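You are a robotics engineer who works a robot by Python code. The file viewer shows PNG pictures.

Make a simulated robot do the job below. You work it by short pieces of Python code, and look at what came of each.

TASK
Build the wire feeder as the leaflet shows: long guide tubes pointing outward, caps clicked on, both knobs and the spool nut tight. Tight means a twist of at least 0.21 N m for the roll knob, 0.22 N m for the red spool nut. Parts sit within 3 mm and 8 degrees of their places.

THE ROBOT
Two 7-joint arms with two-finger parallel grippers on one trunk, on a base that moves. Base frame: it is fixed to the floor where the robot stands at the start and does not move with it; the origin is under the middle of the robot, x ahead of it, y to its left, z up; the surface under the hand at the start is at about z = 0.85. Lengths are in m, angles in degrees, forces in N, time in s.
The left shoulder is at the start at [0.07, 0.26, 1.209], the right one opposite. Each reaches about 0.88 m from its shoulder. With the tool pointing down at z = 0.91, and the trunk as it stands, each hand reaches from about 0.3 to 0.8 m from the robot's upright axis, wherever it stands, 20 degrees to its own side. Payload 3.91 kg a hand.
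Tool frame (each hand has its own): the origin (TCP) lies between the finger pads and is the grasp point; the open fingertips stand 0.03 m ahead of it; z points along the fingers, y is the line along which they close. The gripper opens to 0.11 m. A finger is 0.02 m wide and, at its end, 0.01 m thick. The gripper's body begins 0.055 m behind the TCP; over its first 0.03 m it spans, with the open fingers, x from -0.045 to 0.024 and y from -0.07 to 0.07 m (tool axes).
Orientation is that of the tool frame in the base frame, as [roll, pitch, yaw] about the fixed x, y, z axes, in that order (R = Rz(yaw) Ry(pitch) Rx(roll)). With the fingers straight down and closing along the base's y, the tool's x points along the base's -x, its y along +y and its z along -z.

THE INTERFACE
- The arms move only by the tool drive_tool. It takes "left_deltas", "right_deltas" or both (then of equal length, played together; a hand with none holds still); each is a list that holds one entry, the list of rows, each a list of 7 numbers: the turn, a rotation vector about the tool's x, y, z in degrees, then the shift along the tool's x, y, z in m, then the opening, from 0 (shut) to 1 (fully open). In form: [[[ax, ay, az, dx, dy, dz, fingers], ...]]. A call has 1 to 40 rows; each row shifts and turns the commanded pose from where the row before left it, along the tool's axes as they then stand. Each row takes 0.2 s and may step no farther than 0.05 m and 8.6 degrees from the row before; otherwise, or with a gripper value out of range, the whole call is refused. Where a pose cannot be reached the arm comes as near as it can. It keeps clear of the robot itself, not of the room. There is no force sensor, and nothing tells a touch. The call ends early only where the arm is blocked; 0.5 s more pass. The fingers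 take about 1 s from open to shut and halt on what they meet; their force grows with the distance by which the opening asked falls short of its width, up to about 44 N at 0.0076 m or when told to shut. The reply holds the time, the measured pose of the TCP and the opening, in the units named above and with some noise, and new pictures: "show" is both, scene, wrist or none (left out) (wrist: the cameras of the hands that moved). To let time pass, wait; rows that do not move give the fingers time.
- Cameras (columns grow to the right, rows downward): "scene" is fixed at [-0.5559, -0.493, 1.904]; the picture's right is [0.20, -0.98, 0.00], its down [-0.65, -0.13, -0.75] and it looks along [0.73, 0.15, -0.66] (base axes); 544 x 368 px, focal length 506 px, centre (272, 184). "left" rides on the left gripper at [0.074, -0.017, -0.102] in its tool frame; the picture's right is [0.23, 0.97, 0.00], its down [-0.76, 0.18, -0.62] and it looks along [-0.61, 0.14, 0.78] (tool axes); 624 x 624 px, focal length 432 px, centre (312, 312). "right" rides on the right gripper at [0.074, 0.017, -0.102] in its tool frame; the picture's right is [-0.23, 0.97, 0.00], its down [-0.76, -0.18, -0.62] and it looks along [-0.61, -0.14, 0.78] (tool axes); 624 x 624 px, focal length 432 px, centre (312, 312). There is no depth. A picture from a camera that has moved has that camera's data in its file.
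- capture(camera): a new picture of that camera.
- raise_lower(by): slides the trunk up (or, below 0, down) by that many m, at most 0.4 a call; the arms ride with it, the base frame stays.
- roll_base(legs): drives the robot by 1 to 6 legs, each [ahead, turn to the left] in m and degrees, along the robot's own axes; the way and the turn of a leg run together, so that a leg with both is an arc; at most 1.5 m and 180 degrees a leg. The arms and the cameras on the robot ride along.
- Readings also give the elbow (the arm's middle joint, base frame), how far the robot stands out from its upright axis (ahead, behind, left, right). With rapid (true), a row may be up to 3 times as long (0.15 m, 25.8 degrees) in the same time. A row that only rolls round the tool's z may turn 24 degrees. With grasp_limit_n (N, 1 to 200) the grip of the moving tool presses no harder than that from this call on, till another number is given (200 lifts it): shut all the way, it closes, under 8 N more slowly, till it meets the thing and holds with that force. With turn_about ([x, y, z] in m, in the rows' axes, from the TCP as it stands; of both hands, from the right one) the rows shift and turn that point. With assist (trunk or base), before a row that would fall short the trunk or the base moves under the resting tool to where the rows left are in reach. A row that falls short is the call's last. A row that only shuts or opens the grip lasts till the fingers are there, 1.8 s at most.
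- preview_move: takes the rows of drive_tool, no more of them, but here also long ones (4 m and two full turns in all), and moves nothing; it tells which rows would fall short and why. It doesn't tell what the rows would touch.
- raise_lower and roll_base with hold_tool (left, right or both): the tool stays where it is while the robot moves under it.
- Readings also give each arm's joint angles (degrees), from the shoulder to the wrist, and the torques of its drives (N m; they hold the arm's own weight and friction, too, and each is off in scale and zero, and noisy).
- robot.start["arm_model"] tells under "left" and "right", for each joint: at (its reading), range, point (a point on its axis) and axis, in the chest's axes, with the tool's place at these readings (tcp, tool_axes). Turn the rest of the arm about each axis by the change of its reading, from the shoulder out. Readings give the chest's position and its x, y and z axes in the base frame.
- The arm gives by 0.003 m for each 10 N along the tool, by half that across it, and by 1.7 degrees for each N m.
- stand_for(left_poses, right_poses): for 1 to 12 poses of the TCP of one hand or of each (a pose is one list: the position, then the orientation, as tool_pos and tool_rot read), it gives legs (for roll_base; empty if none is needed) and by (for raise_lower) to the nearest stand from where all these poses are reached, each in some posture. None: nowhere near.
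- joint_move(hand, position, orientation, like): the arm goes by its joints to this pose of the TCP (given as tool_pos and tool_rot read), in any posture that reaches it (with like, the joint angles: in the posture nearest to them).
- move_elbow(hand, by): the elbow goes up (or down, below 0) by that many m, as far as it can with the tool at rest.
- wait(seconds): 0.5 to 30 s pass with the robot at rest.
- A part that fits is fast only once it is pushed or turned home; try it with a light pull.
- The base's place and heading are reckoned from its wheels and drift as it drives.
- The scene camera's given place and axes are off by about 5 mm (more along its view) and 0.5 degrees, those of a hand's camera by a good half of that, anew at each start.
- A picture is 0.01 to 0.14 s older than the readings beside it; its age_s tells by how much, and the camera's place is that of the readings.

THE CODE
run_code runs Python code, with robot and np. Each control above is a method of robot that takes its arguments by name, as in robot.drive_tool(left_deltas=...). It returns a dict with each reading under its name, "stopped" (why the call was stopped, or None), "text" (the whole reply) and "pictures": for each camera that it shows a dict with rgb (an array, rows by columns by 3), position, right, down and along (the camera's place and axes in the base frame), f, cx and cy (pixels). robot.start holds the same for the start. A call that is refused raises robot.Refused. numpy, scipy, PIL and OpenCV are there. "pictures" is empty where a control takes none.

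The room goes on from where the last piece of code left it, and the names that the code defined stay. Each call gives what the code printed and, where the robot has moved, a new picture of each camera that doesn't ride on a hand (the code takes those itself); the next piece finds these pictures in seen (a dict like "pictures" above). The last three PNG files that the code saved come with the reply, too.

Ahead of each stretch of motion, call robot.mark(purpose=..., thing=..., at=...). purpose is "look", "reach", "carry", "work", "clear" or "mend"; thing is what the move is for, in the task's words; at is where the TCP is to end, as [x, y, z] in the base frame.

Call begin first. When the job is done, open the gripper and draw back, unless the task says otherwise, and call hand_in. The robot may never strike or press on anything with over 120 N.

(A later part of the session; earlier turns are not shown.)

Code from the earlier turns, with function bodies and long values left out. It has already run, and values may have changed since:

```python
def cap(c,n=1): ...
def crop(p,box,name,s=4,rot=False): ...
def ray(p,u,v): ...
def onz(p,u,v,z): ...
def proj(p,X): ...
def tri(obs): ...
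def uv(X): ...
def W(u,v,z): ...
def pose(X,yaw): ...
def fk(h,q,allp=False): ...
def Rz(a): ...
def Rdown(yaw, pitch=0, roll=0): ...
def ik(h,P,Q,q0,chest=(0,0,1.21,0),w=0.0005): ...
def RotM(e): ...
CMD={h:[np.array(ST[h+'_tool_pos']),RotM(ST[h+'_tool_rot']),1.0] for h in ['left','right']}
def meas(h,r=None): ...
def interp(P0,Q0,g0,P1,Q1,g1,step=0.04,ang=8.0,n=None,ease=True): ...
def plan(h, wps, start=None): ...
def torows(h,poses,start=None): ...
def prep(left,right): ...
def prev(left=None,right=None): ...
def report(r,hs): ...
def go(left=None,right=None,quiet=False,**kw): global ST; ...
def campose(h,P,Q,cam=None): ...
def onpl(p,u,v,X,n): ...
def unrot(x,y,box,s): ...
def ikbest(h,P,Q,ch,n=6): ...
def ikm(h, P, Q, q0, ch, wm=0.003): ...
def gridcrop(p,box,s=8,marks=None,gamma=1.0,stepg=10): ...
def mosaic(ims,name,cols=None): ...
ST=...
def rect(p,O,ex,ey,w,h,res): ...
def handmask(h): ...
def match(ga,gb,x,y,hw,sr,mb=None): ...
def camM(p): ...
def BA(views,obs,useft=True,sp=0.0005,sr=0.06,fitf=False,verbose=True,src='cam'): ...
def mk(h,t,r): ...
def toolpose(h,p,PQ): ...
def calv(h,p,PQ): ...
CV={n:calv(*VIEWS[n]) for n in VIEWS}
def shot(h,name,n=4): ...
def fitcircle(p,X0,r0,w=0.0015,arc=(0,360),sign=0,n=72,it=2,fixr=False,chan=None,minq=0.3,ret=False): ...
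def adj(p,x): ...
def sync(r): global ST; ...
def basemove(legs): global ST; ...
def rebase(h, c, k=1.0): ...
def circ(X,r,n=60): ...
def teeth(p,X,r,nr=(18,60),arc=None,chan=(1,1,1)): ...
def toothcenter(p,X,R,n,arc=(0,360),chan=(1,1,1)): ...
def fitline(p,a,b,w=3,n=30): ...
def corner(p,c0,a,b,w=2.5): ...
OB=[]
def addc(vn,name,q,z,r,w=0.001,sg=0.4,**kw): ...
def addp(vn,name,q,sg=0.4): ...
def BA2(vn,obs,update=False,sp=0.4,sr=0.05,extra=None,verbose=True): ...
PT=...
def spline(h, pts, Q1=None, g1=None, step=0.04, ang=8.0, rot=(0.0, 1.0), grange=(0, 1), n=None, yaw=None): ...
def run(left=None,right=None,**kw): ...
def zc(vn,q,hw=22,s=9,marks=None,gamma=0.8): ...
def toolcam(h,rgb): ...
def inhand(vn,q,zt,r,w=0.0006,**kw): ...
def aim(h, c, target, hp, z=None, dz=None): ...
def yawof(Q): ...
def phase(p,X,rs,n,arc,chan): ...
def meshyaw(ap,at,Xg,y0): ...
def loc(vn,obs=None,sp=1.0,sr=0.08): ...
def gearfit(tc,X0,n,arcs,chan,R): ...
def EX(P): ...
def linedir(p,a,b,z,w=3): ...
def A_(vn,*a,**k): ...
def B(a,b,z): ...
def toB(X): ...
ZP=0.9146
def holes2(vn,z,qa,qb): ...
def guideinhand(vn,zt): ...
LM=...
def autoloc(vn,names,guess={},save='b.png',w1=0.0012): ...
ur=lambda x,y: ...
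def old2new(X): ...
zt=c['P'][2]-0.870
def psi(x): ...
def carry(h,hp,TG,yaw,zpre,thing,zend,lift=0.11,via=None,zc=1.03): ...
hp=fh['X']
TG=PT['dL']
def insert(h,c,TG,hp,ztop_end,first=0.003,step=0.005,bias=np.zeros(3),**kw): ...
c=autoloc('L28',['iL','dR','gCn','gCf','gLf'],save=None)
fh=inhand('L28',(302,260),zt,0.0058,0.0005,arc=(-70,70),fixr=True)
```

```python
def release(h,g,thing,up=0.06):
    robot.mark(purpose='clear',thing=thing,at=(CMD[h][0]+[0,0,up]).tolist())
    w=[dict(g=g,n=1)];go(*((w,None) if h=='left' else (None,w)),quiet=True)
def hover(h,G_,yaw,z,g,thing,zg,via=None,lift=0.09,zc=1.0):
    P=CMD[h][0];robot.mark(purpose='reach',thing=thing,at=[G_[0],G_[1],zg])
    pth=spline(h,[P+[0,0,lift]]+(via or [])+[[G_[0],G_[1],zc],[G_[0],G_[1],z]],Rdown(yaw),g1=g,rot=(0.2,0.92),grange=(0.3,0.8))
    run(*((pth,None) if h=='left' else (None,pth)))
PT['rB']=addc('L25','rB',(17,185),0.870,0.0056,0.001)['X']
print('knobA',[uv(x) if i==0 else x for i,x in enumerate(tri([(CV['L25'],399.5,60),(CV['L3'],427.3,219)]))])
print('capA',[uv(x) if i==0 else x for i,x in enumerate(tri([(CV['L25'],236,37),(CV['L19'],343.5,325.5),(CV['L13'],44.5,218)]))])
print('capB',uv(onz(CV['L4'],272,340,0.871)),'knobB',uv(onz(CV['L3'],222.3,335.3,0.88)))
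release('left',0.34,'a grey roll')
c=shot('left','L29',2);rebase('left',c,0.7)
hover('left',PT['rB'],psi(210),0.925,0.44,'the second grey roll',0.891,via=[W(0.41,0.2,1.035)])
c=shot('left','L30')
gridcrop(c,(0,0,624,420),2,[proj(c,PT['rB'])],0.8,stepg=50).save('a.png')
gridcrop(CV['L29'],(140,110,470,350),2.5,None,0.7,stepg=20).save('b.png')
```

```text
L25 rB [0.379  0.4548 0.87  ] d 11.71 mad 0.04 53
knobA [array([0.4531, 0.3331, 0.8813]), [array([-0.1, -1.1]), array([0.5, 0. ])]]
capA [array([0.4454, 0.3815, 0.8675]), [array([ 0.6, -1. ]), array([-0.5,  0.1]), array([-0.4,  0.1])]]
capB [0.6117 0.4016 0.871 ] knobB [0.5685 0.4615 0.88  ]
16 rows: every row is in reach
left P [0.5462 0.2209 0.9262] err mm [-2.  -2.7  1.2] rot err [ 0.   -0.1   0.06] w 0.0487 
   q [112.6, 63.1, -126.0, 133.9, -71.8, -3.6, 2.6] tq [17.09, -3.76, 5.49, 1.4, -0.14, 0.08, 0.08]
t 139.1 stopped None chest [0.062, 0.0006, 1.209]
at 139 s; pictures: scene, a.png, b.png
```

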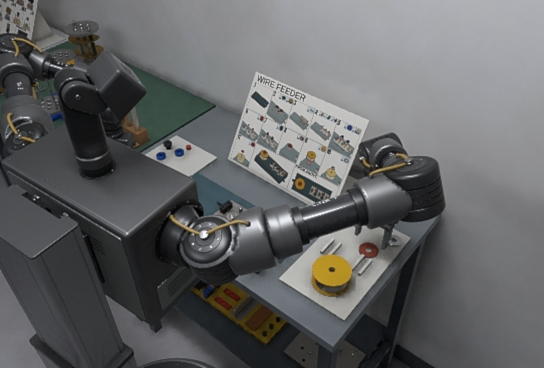

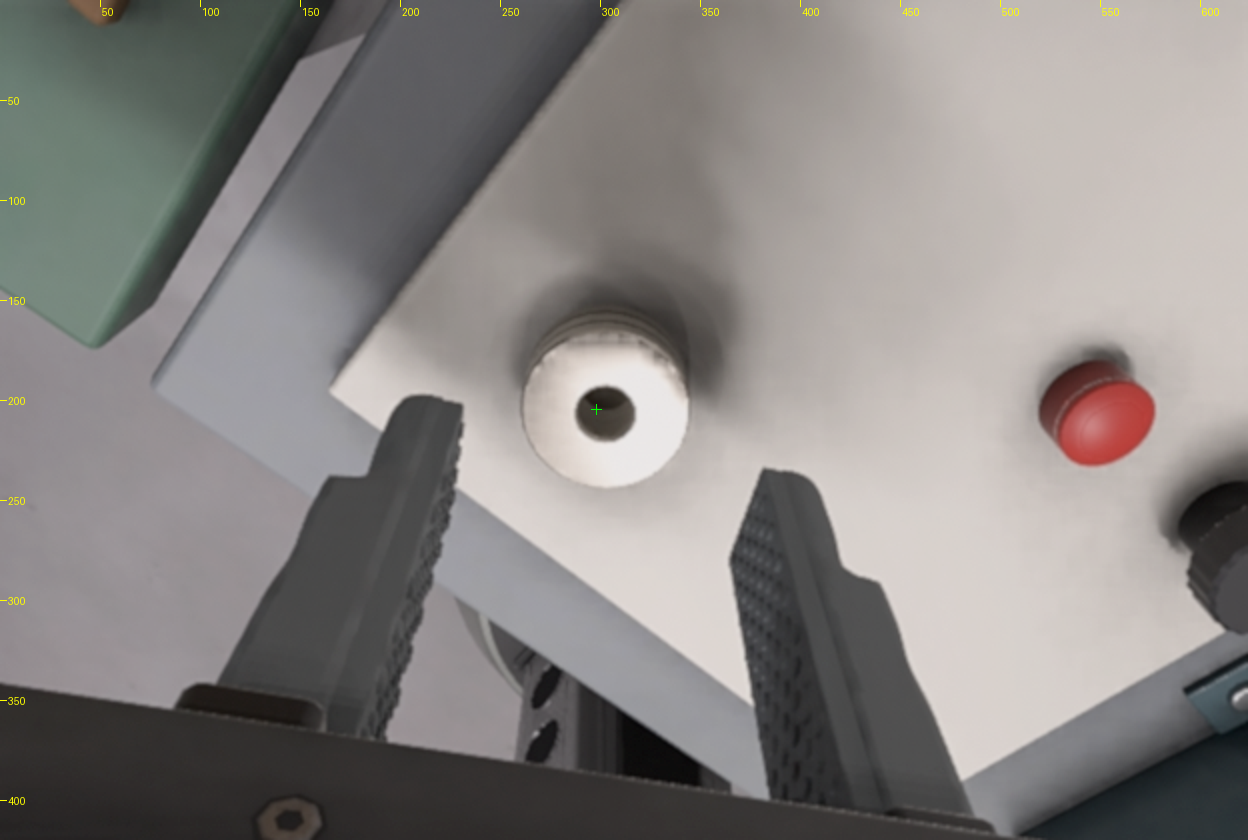

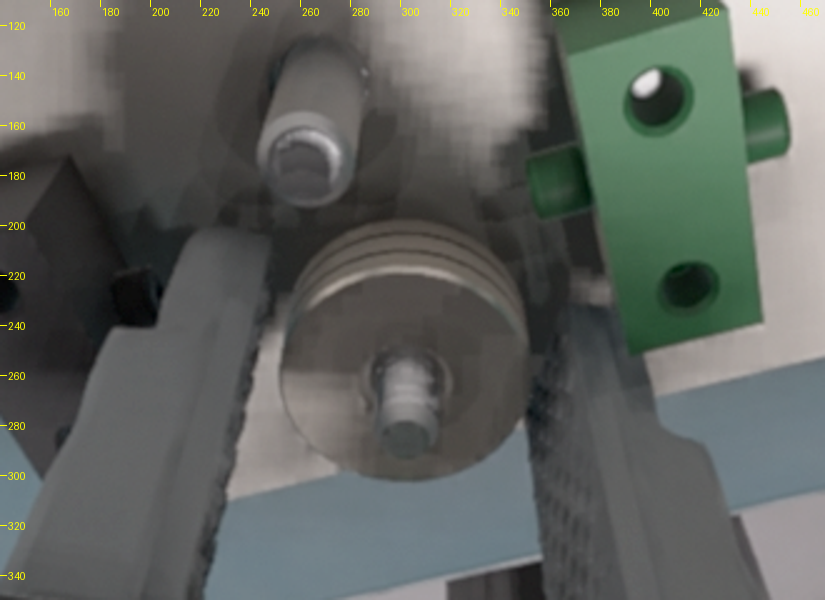

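```python
def grip(h,c,G_,zg,g,k=0.7,Q=None,**kw):
    rebase(h,c,k);d=dict(P=[G_[0],G_[1],zg],g=g,step=0.012)
    if Q is not None: d['Q']=Q
    go(*(([d],None) if h=='left' else (None,[d])),quiet=True)
    w=[dict(g=0.0,n=1)];go(*((w,None) if h=='left' else (None,w)),**kw)
G_=addc('L30','rB',(303,206.3),0.870,0.0058,0.0006)['X']
grip('left',c,G_,0.891,0.39)
c=shot('left','L31');print(uv(c['P']))
zt=c['P'][2]-0.870
fh=inhand('L31',(302,257),zt,0.0058,0.0015);fh=inhand('L31',fh['uv'],zt,0.0058,0.0005)
gridcrop(c,(220,170,390,320),3,[fh['E']],0.8,stepg=20).save('c.png')
hp=fh['X'];TG=PT['dR']
if 0.030<ST['left_width']<0.034:
    rebase('left',c,0.7)
    carry('left',hp,TG,psi(210),0.9417+0.006+zt+0.014,'the second grey roll',0.949,lift=0.125,via=[W(0.41,0.19,1.035)])
    c=shot('left','L32')
    c=autoloc('L32',['iR','gCf','gCn','gRf'])
    gridcrop(c,(0,0,624,420),2.4,[proj(c,PT[k]) for k in LM],0.7,stepg=50).save('a.png')
    P=aim('left',c,TG,hp)
```

```text
L30 rB [0.3794 0.4529 0.87  ] d 11.45 mad 0.03 72
left P [0.5483 0.2223 0.8898] err mm [ 0.7  0.5 -1.2] rot err [ 0.   -0.1   0.06] w 0.0317 
   q [106.7, 62.2, -128.0, 130.6, -67.2, -8.9, -0.5] tq [17.72, -2.98, 5.66, 1.75, -0.18, 0.11, 0.04]
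t 141.6 stopped None chest [0.0618, -0.0, 1.212]
[0.3802 0.4543 0.8907]
in hand [-0.52  0.27 20.7 ] d 11.5 mad 0.03 70
in hand [-0.52  0.27 20.7 ] d 11.5 mad 0.03 70
18 rows: every row is in reach
left P [ 0.3476 -0.2465  0.9821] err mm [ 1.1  2.1 -0.3] rot err [ 0.   -0.1   0.21] w 0.0317 
   q [113.9, -20.0, -106.4, 99.6, -61.8, 18.0, 56.3] tq [21.78, 4.02, 6.22, -1.74, -0.1, 0.04, 0.03]
t 145.6 stopped None chest [0.0612, -0.0004, 1.2091]
  iR [ 16.88 -36.85] 0.12 43
  gCf [10.23  0.03] 0.03 72
  gCn [-11.85   0.24] 0.03 72
  gRf [  9.36 -75.92] 0.1 72
loc L32 [ 0.32 -0.75 -1.04  0.    0.    0.06] res [[-3.4, -0.5], [0.1, 0.2], [0.4, 0.7], [2.6, -0.3]]
offset mm (u,v,z of held point from target) [ 1.17  1.74 18.91]
at 146 s; pictures: scene, c.png, b.png, a.png
```

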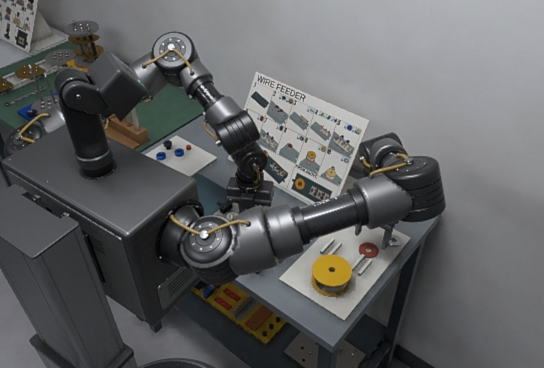

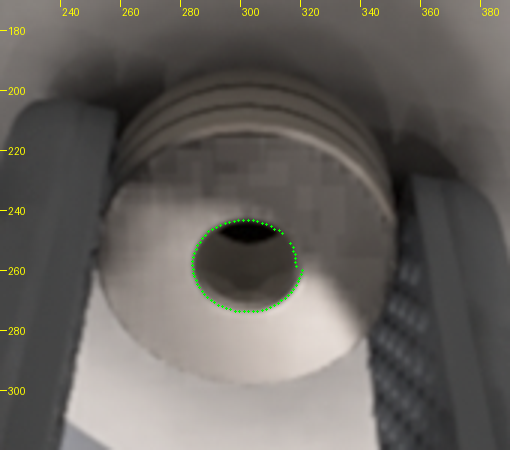

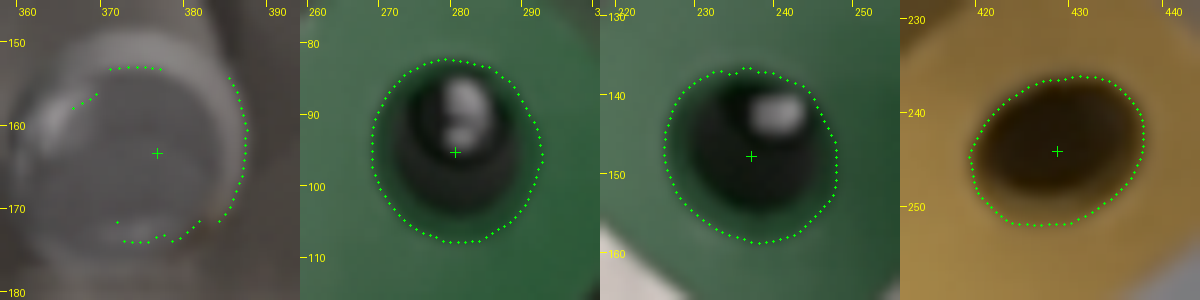

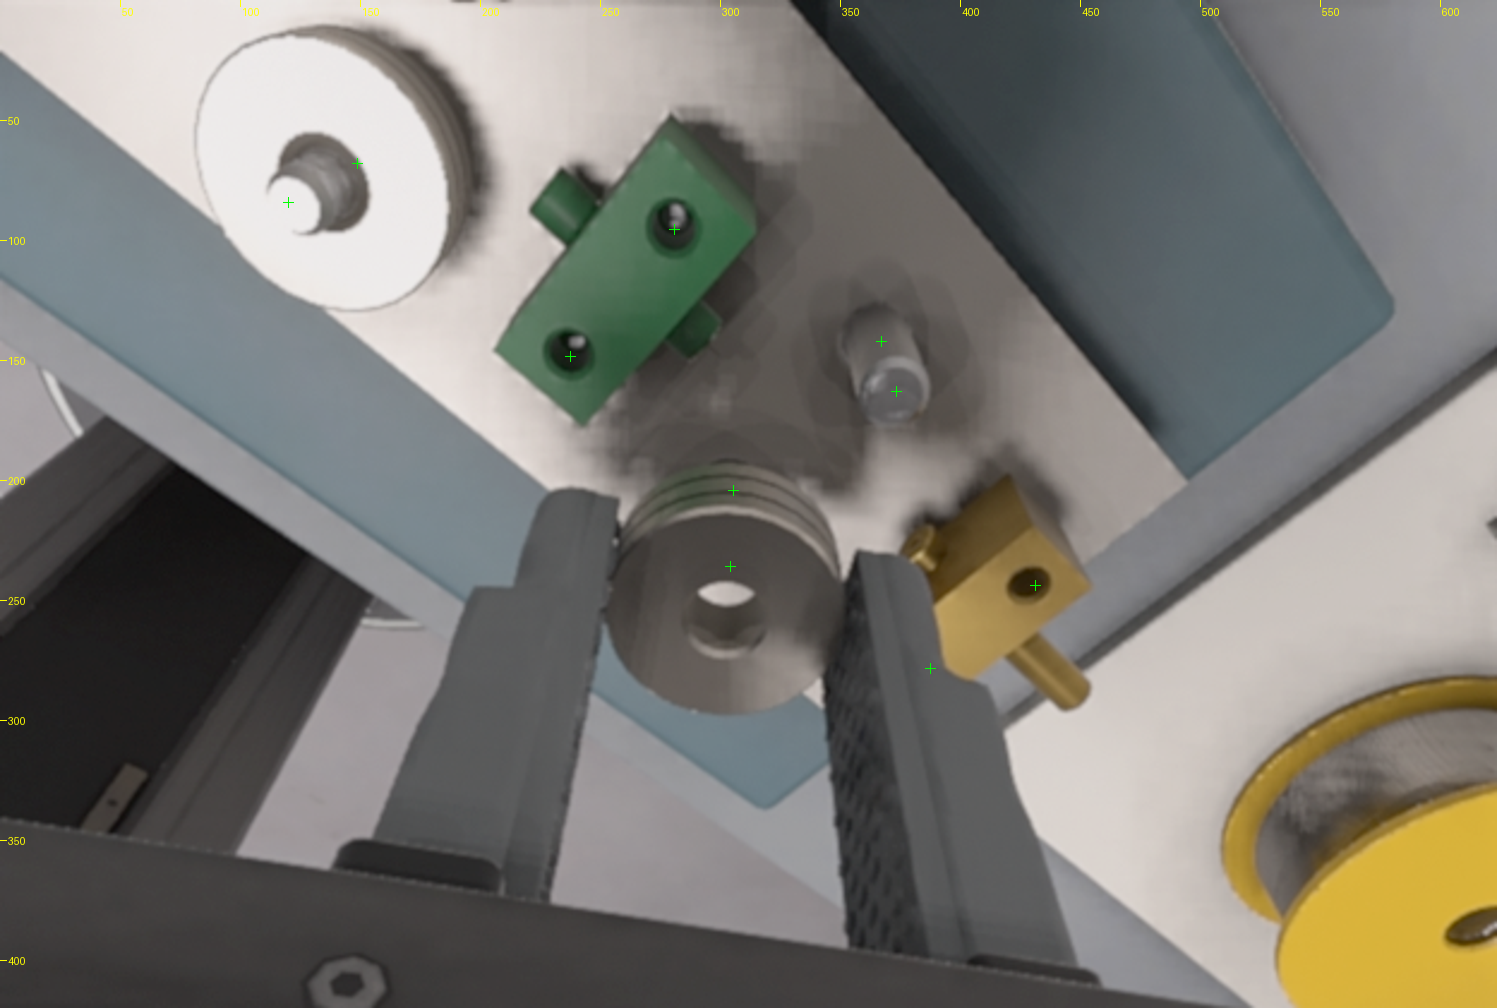

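```python
OB[:]=[o for o in OB if not(o[0]=='L32' and o[1]=='iR')]
f1=fitcircle(c,onz(c,372.7,163.5,0.9358),0.00475,0.0005,fixr=True);addp('L32','iR',proj(c,f1['X']+[0,0,0.0012]),0.5)
f2=addc('L32','dL',(122,86),0.9417,0.003,0.0005,fixr=True,sg=0.5)
c=loc('L32')
mosaic([zc('L32',f['uv'],20,8,[f['E'],f['uv']]) for f in (f1,f2)],'b.png')
P=aim('left',c,TG,hp)
```

```text
L32 dL [0.4216 0.014  0.9417] d 6.0 mad 0.03 53
loc L32 [ 0.85 -0.64  0.22  0.01 -0.    0.07] res [[0.2, 1.1], [0.9, 1.1], [1.6, -0.6], [-0.9, -0.7], [-0.5, -0.2]]
offset mm (u,v,z of held point from target) [ 1.59  2.09 20.17]
at 146 s; pictures: b.png
```

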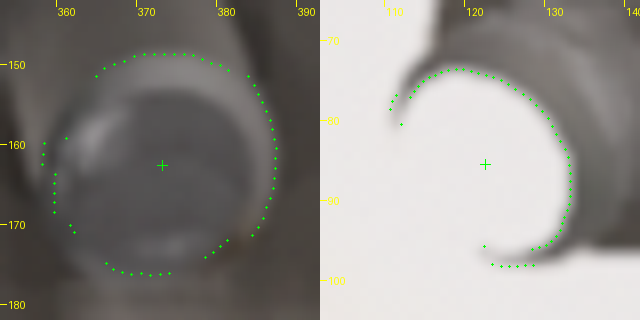

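```python
insert('left',c,TG,hp,ZP+0.014)
shot('left','L33');c=autoloc('L33',['gCf','gCn','gRf'],save=None)
print('roll top',toB(c['P']+c['Q']@hp))
gridcrop(c,(160,100,490,340),4,None,0.7,stepg=20).save('a.png')
```

```text
offset mm (u,v,z of held point from target) [ 1.59  2.09 20.17]
left P [ 0.3446 -0.2481  0.9489] err mm [ 0.5  1.6 -0.2] rot err [ 0.1  -0.1   0.21] w 0.0317 
   q [110.5, -21.8, -110.1, 98.7, -59.7, 14.7, 56.5] tq [20.08, 3.35, 5.6, -1.74, -0.15, 0.07, -0.06]
t 147.9 stopped None chest [0.0605, 0.0001, 1.2107]
  gCf [10.18 -0.13] 0.04 72
  gCn [-11.93   0.05] 0.03 56
  gRf [  9.35 -76.33] 0.1 52
loc L33 [ 0.73 -0.83 -0.06  0.02 -0.01  0.1 ] res [[-0.6, 0.3], [0.1, 0.3], [1.0, -1.4]]
roll top [-17.6  -36.91 928.43]
at 148 s; pictures: scene, a.png
```

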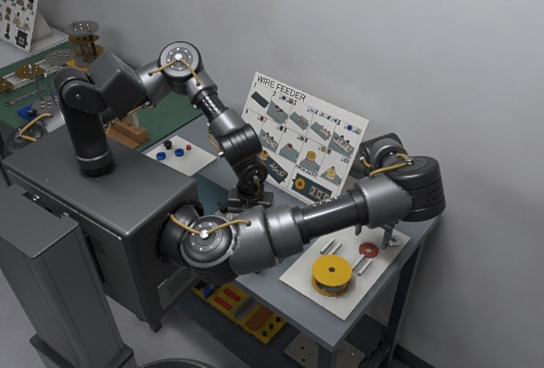

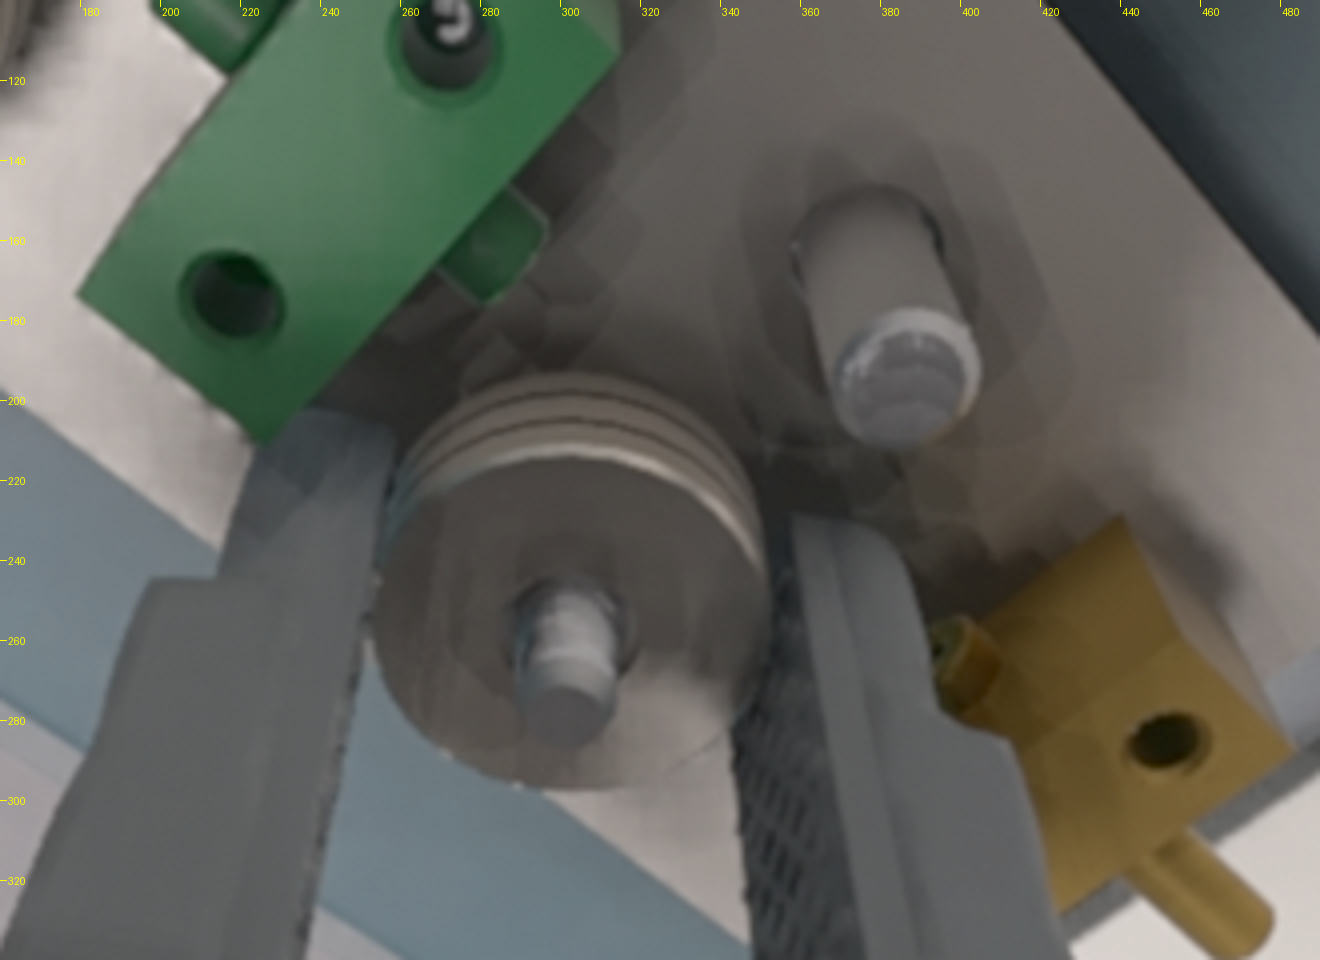

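```python
release('left',0.335,'the second grey roll')
c=shot('left','L34',2);rebase('left',c,0.5)
hover('left',PT['bB'],psi(210),0.925,0.43,'a blue roll',0.891,via=[W(0.47,0.2,1.035)])
c=shot('left','L35')
gridcrop(c,(0,0,624,420),2,[proj(c,PT['bB'])],0.8,stepg=50).save('a.png')
```

```text
17 rows: every row is in reach
left P [0.6662 0.146  0.9257] err mm [-0.2  1.7  0.7] rot err [-0.19 -0.11  0.36] w 0.0466 
   q [108.9, 46.0, -125.9, 105.0, -65.4, 7.0, -7.9] tq [23.59, -2.97, 6.4, -0.8, -0.07, 0.09, 0.06]
t 152.8 stopped None chest [0.0605, 0.0006, 1.211]
at 153 s; pictures: scene, a.png
```

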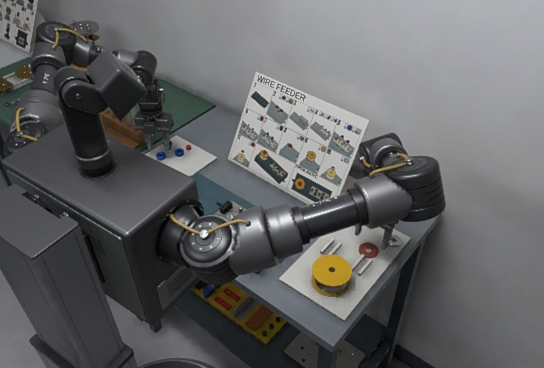

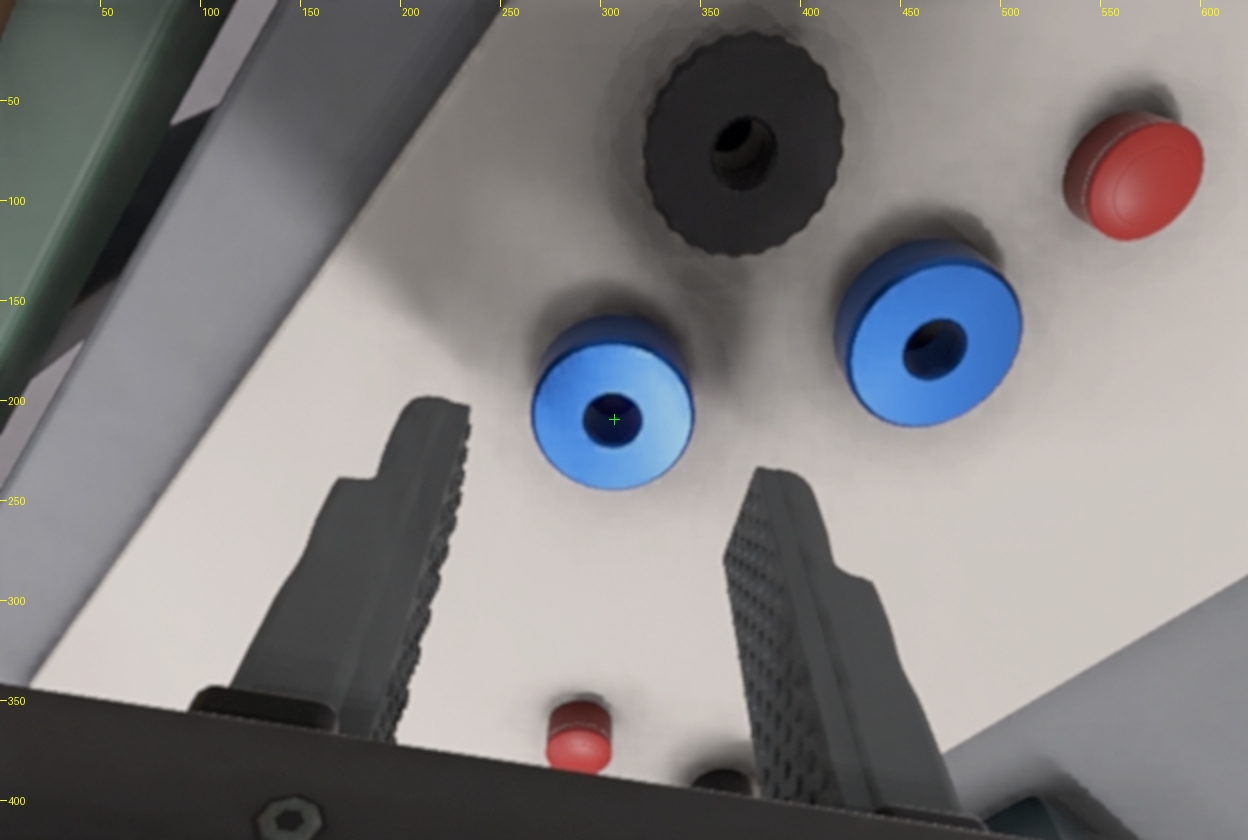

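```python
G_=addc('L35','bB',(306.3,210),0.870,0.0058,0.0006)['X']
PT['bA']=addc('L35','bA',(467.3,174.5),0.870,0.0058,0.0006)['X']
addc('L35','kB',(372,76.5),0.8813,0.0044,0.0008)
print('knobB',[uv(x) if i==0 else x for i,x in enumerate(tri([(CV['L35'],372,76.5),(CV['L3'],222.3,335.3)]))])
print('capB',[uv(x) if i==0 else x for i,x in enumerate(tri([(CV['L35'],572,91),(CV['L4'],272,341)]))])
grip('left',c,G_,0.891,0.38)
c=shot('left','L36');print(uv(c['P']))
zt=c['P'][2]-0.870
fh=inhand('L36',(302,257),zt,0.0058,0.0015);fh=inhand('L36',fh['uv'],zt,0.0058,0.0005)
gridcrop(c,(220,170,390,320),3,[fh['E']],0.8,stepg=20).save('c.png')
hp=fh['X'];TG=PT['iL']
if 0.029<ST['left_width']<0.034:
    rebase('left',c,0.5)
    carry('left',hp,TG,psi(210),0.937+0.006+zt+0.014,'a blue roll',0.949,lift=0.125,via=[W(0.48,0.19,1.035)])
    c=shot('left','L37')
    gridcrop(c,(0,0,624,420),2.8,[proj(c,PT[k]) for k in LM],0.7,stepg=50).save('a.png')
```

```text
L35 bB [0.5201 0.4403 0.87  ] d 11.4 mad 0.03 72
L35 bA [0.571  0.4079 0.87  ] d 11.49 mad 0.03 72
L35 kB [0.5681 0.4595 0.8813] d 9.9 mad 0.05 69
knobB [array([0.5683, 0.4598, 0.8819]), [array([ 0.2, -0.1]), array([0.1, 0.1])]]
capB [array([0.6111, 0.4059, 0.867 ]), [array([ 0.4, -0.3]), array([0.3, 0. ])]]
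left P [0.6657 0.1447 0.8907] err mm [-0.3  0.1 -0.3] rot err [-0.01  0.1   0.36] w 0.0309 
   q [104.3, 45.4, -126.1, 103.1, -62.7, 4.3, -8.7] tq [24.73, -2.52, 6.14, -0.62, -0.11, 0.12, 0.0]
t 155.3 stopped None chest [0.0605, 0.0004, 1.211]
[0.5197 0.4406 0.8911]
in hand [ 1.17  0.22 21.14] d 11.5 mad 0.03 72
in hand [ 1.17  0.22 21.14] d 11.5 mad 0.03 72
16 rows: every row is in reach
left P [ 0.4081 -0.2002  0.9786] err mm [0.1 0.1 0.5] rot err [-0.01  0.2   0.51] w 0.0309 
   q [109.6, -8.8, -105.8, 105.2, -66.6, 14.0, 49.9] tq [24.67, 2.1, 6.47, -1.38, -0.01, 0.0, 0.08]
t 158.9 stopped None chest [0.0607, 0.0004, 1.2102]
at 159 s; pictures: scene, c.png, a.png
```

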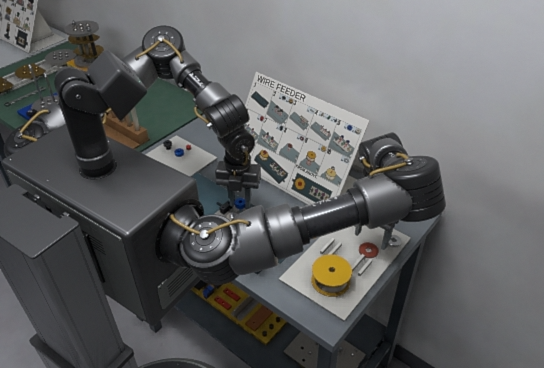

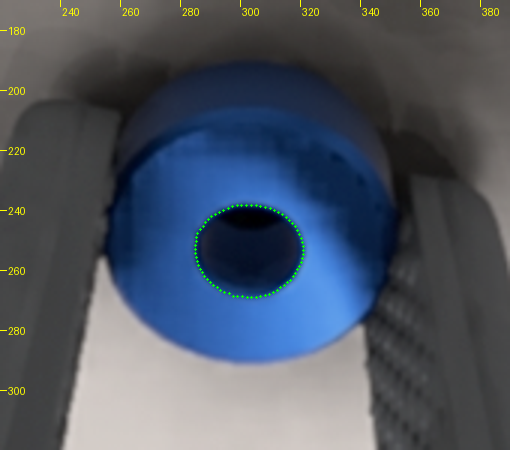

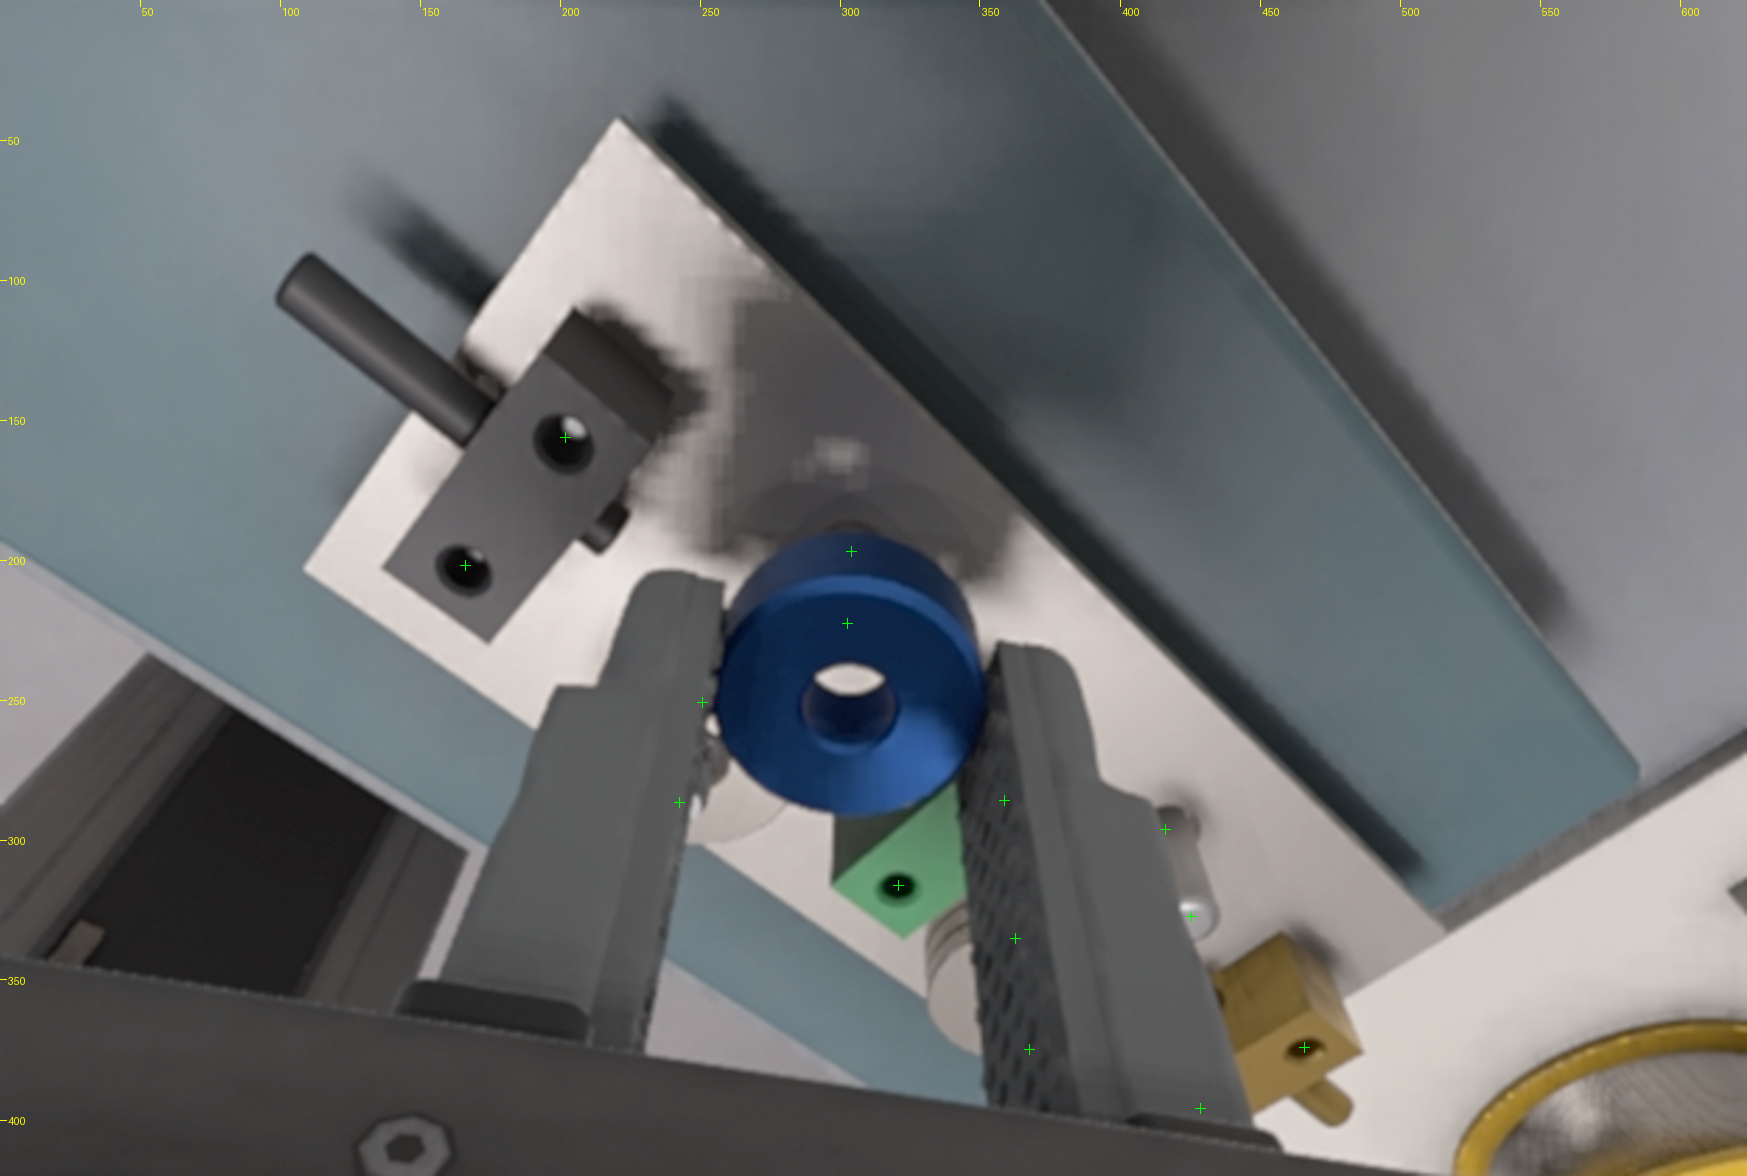

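```python
PT.update(iL=B(16.75,36,.937),iR=B(16.75,-36,.937),dL=B(-16.9,36,.9417),dR=B(-16.9,-36,.9417))
PT['gLf']=B(11,75.8,0.9346);PT['gLn']=B(-11,75.8,0.9346)
c=autoloc('L37',['gLf','gLn','gCn','gRf'])
TG=PT['iL']
off=c['P']+c['Q']@hp-TG
if np.linalg.norm(off[:2])<0.003:
    insert('left',c,TG,hp,ZP+0.014)
    shot('left','L38');c=autoloc('L38',['gLf','gLn','gCn'],save=None)
    print('roll top',toB(c['P']+c['Q']@hp))
    gridcrop(c,(130,130,460,370),4,None,0.7,stepg=20).save('a.png')
```

```text
gLf [10.25 75.25] 0.05 67
  gLn [-11.76  75.25] 0.06 67
  gCn [-11.54  -1.04] 0.05 46
  gRf [ 10.48 -77.68] 0.06 52
loc L37 [ 0.58  0.26 -0.54  0.    0.   -0.03] res [[0.1, -0.3], [0.0, -0.1], [0.1, 0.4], [-0.3, -0.1]]
offset mm (u,v,z of held point from target) [ 0.76 -0.04 20.25]
left P [ 0.4078 -0.2011  0.9502] err mm [ 0.4 -1.2  0.7] rot err [-0.    0.1   0.41] w 0.0309 
   q [106.3, -9.5, -108.1, 104.4, -65.8, 10.7, 49.4] tq [22.34, 1.81, 5.64, -1.94, -0.02, -0.36, 0.01]
t 160.9 stopped None chest [0.0604, 0.0004, 1.2103]
  gLf [10.44 75.18] 0.02 70
  gLn [-11.73  75.17] 0.06 72
  gCn [-11.44  -1.38] 0.07 58
loc L38 [ 0.46  0.41 -0.55 -0.01  0.   -0.02] res [[0.1, -0.1], [0.1, -0.2], [-0.3, 0.2]]
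roll top [ 17.15  35.97 929.01]
at 161 s; pictures: scene, b.png, a.png
```

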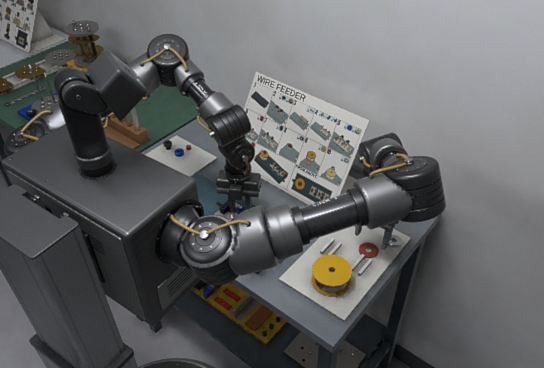

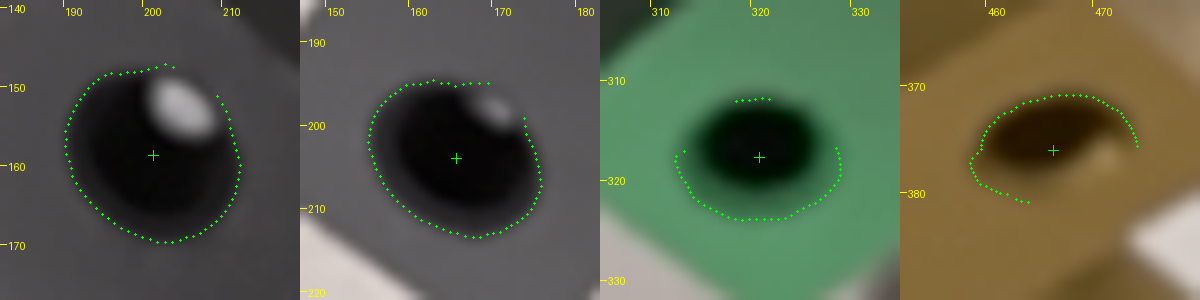

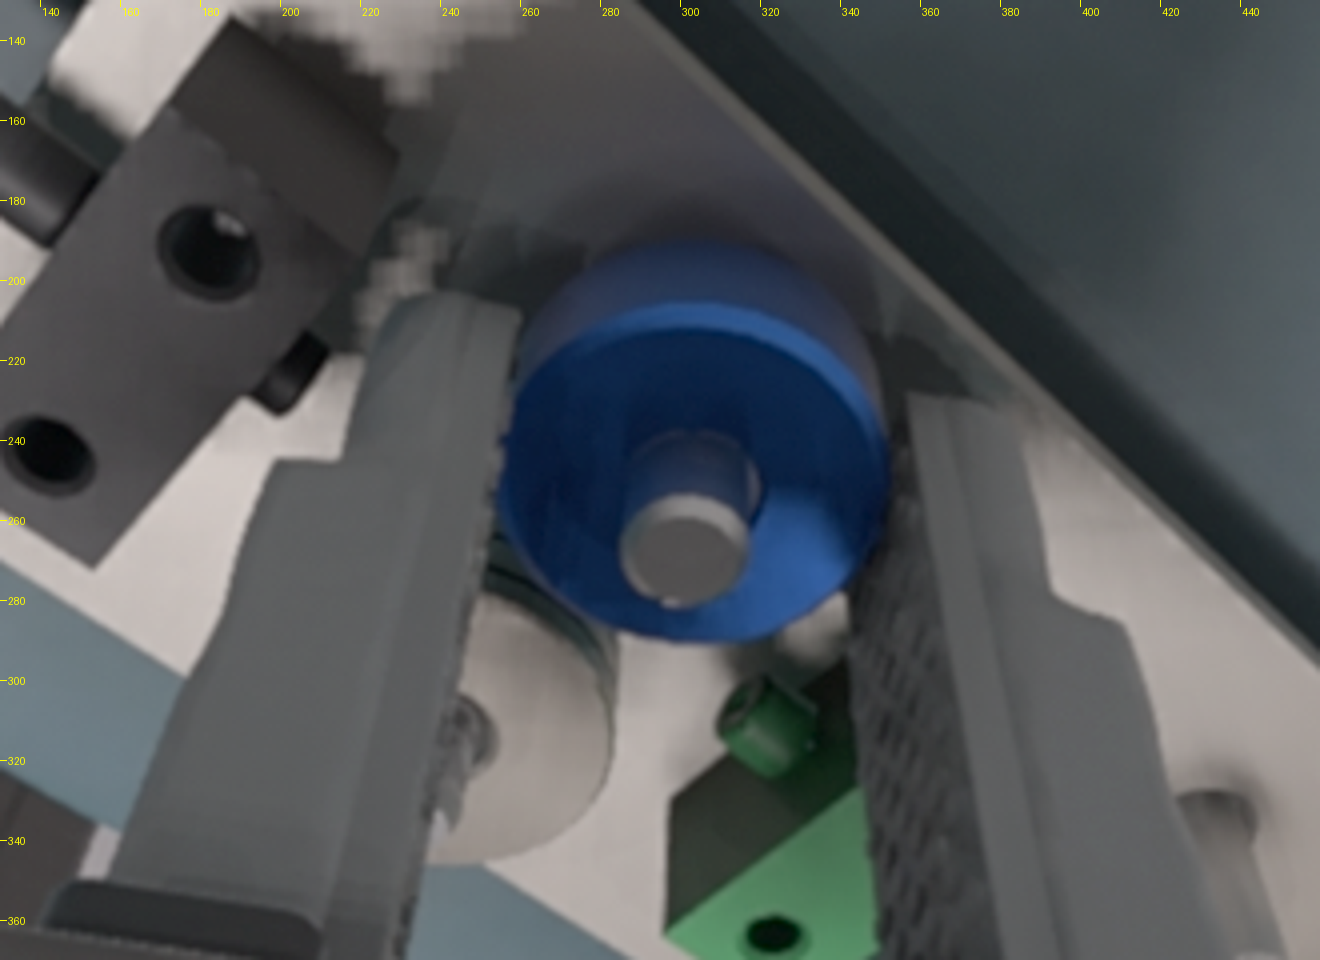

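```python
release('left',0.33,'a blue roll')
c=shot('left','L39',2);rebase('left',c,0.5)
hover('left',PT['bA'],psi(150),0.925,0.42,'the second blue roll',0.891,via=[W(0.5,0.2,1.035)])
c=shot('left','L40')
gridcrop(c,(0,0,624,420),2,[proj(c,PT['bA'])],0.8,stepg=50).save('a.png')
```

```text
15 rows: every row is in reach
left P [0.6958 0.0935 0.9233] err mm [ 0.2  1.4 -1.7] rot err [ 0.05 -0.08  0.16] w 0.0459 
   q [106.1, 37.2, -124.5, 94.8, -64.4, 10.6, -68.4] tq [28.41, -2.11, 6.12, -0.67, 0.02, 0.02, 0.07]
t 165.3 stopped None chest [0.0611, -0.0002, 1.2106]
at 165 s; pictures: scene, a.png
```

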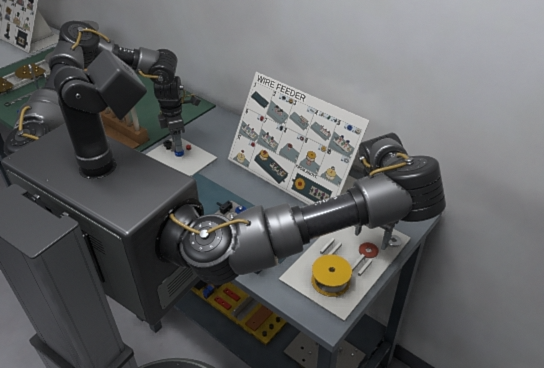

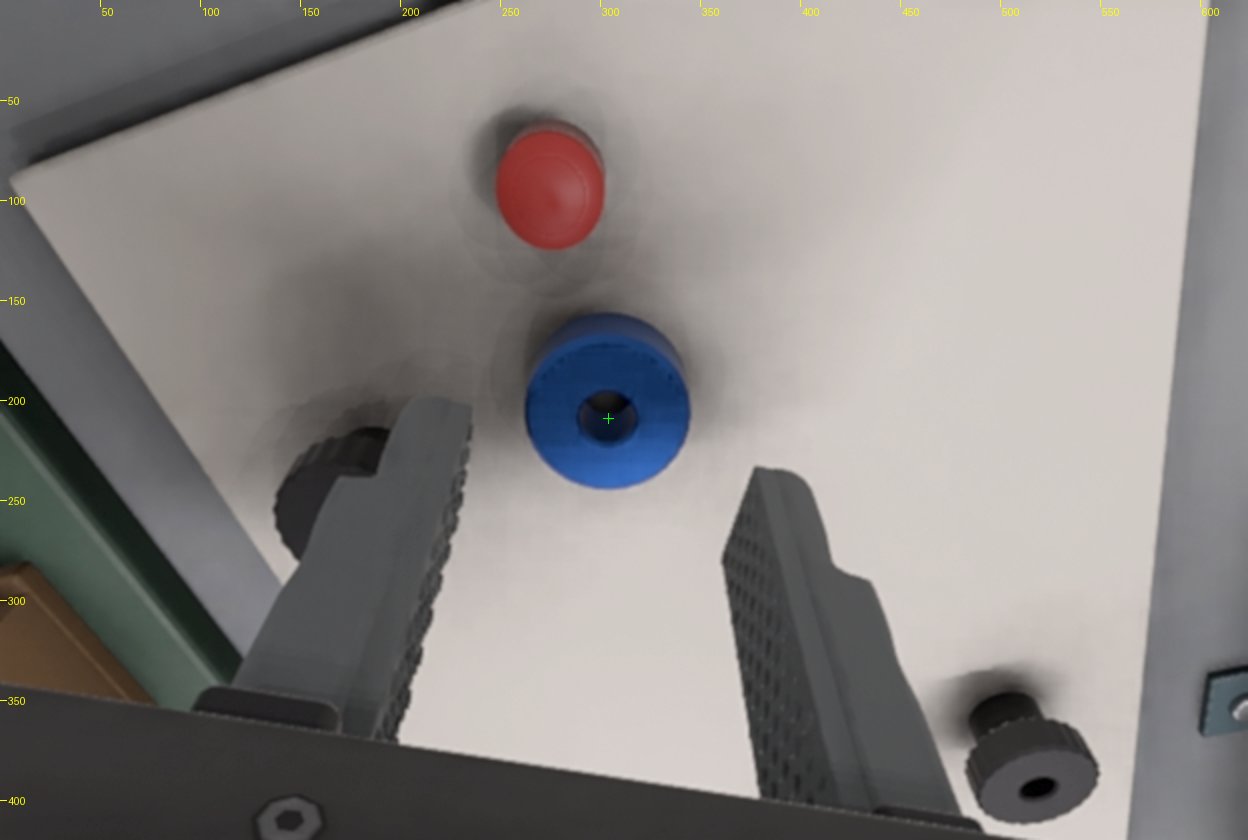

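```python
G_=addc('L40','bA',(304,208.7),0.870,0.0058,0.0006)['X']
grip('left',c,G_,0.891,0.38)
c=shot('left','L41');print(uv(c['P']))
zt=c['P'][2]-0.870
fh=inhand('L41',(302,257),zt,0.0058,0.0015);fh=inhand('L41',fh['uv'],zt,0.0058,0.0005)
gridcrop(c,(220,170,390,320),3,[fh['E']],0.8,stepg=20).save('c.png')
hp=fh['X'];TG=PT['iR']
if 0.029<ST['left_width']<0.034:
    rebase('left',c,0.5)
    carry('left',hp,TG,psi(150),0.937+0.006+zt+0.014,'the second blue roll',0.949,lift=0.125,via=[W(0.50,0.19,1.035)])
    c=shot('left','L42')
    gridcrop(c,(0,0,624,420),2.8,[proj(c,PT[k]) for k in LM],0.7,stepg=50).save('a.png')
```

```text
L40 bA [0.5709 0.4082 0.87  ] d 11.74 mad 0.04 71
left P [0.697  0.0913 0.8924] err mm [ 1.3 -1.1  1.4] rot err [-0.    0.    0.16] w 0.0314 
   q [102.1, 36.5, -124.8, 92.9, -62.0, 8.3, -69.0] tq [27.88, -1.6, 6.12, -0.91, -0.13, 0.01, 0.06]
t 167.9 stopped None chest [0.0611, -0.0003, 1.2106]
[0.5714 0.4067 0.8917]
in hand [-0.67  0.36 21.66] d 11.76 mad 0.04 61
in hand [-0.67  0.36 21.66] d 11.77 mad 0.04 62
17 rows: every row is in reach
left P [ 0.3774 -0.2672  0.9788] err mm [ 0.7 -2.5  0.1] rot err [-0.    0.    0.31] w 0.0314 
   q [110.1, -19.7, -105.8, 91.3, -66.8, 18.3, -12.3] tq [23.26, 3.01, 6.13, -2.14, -0.06, 0.0, 0.02]
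t 171.7 stopped None chest [0.0608, -0.0008, 1.2087]
at 172 s; pictures: scene, c.png, a.png
```

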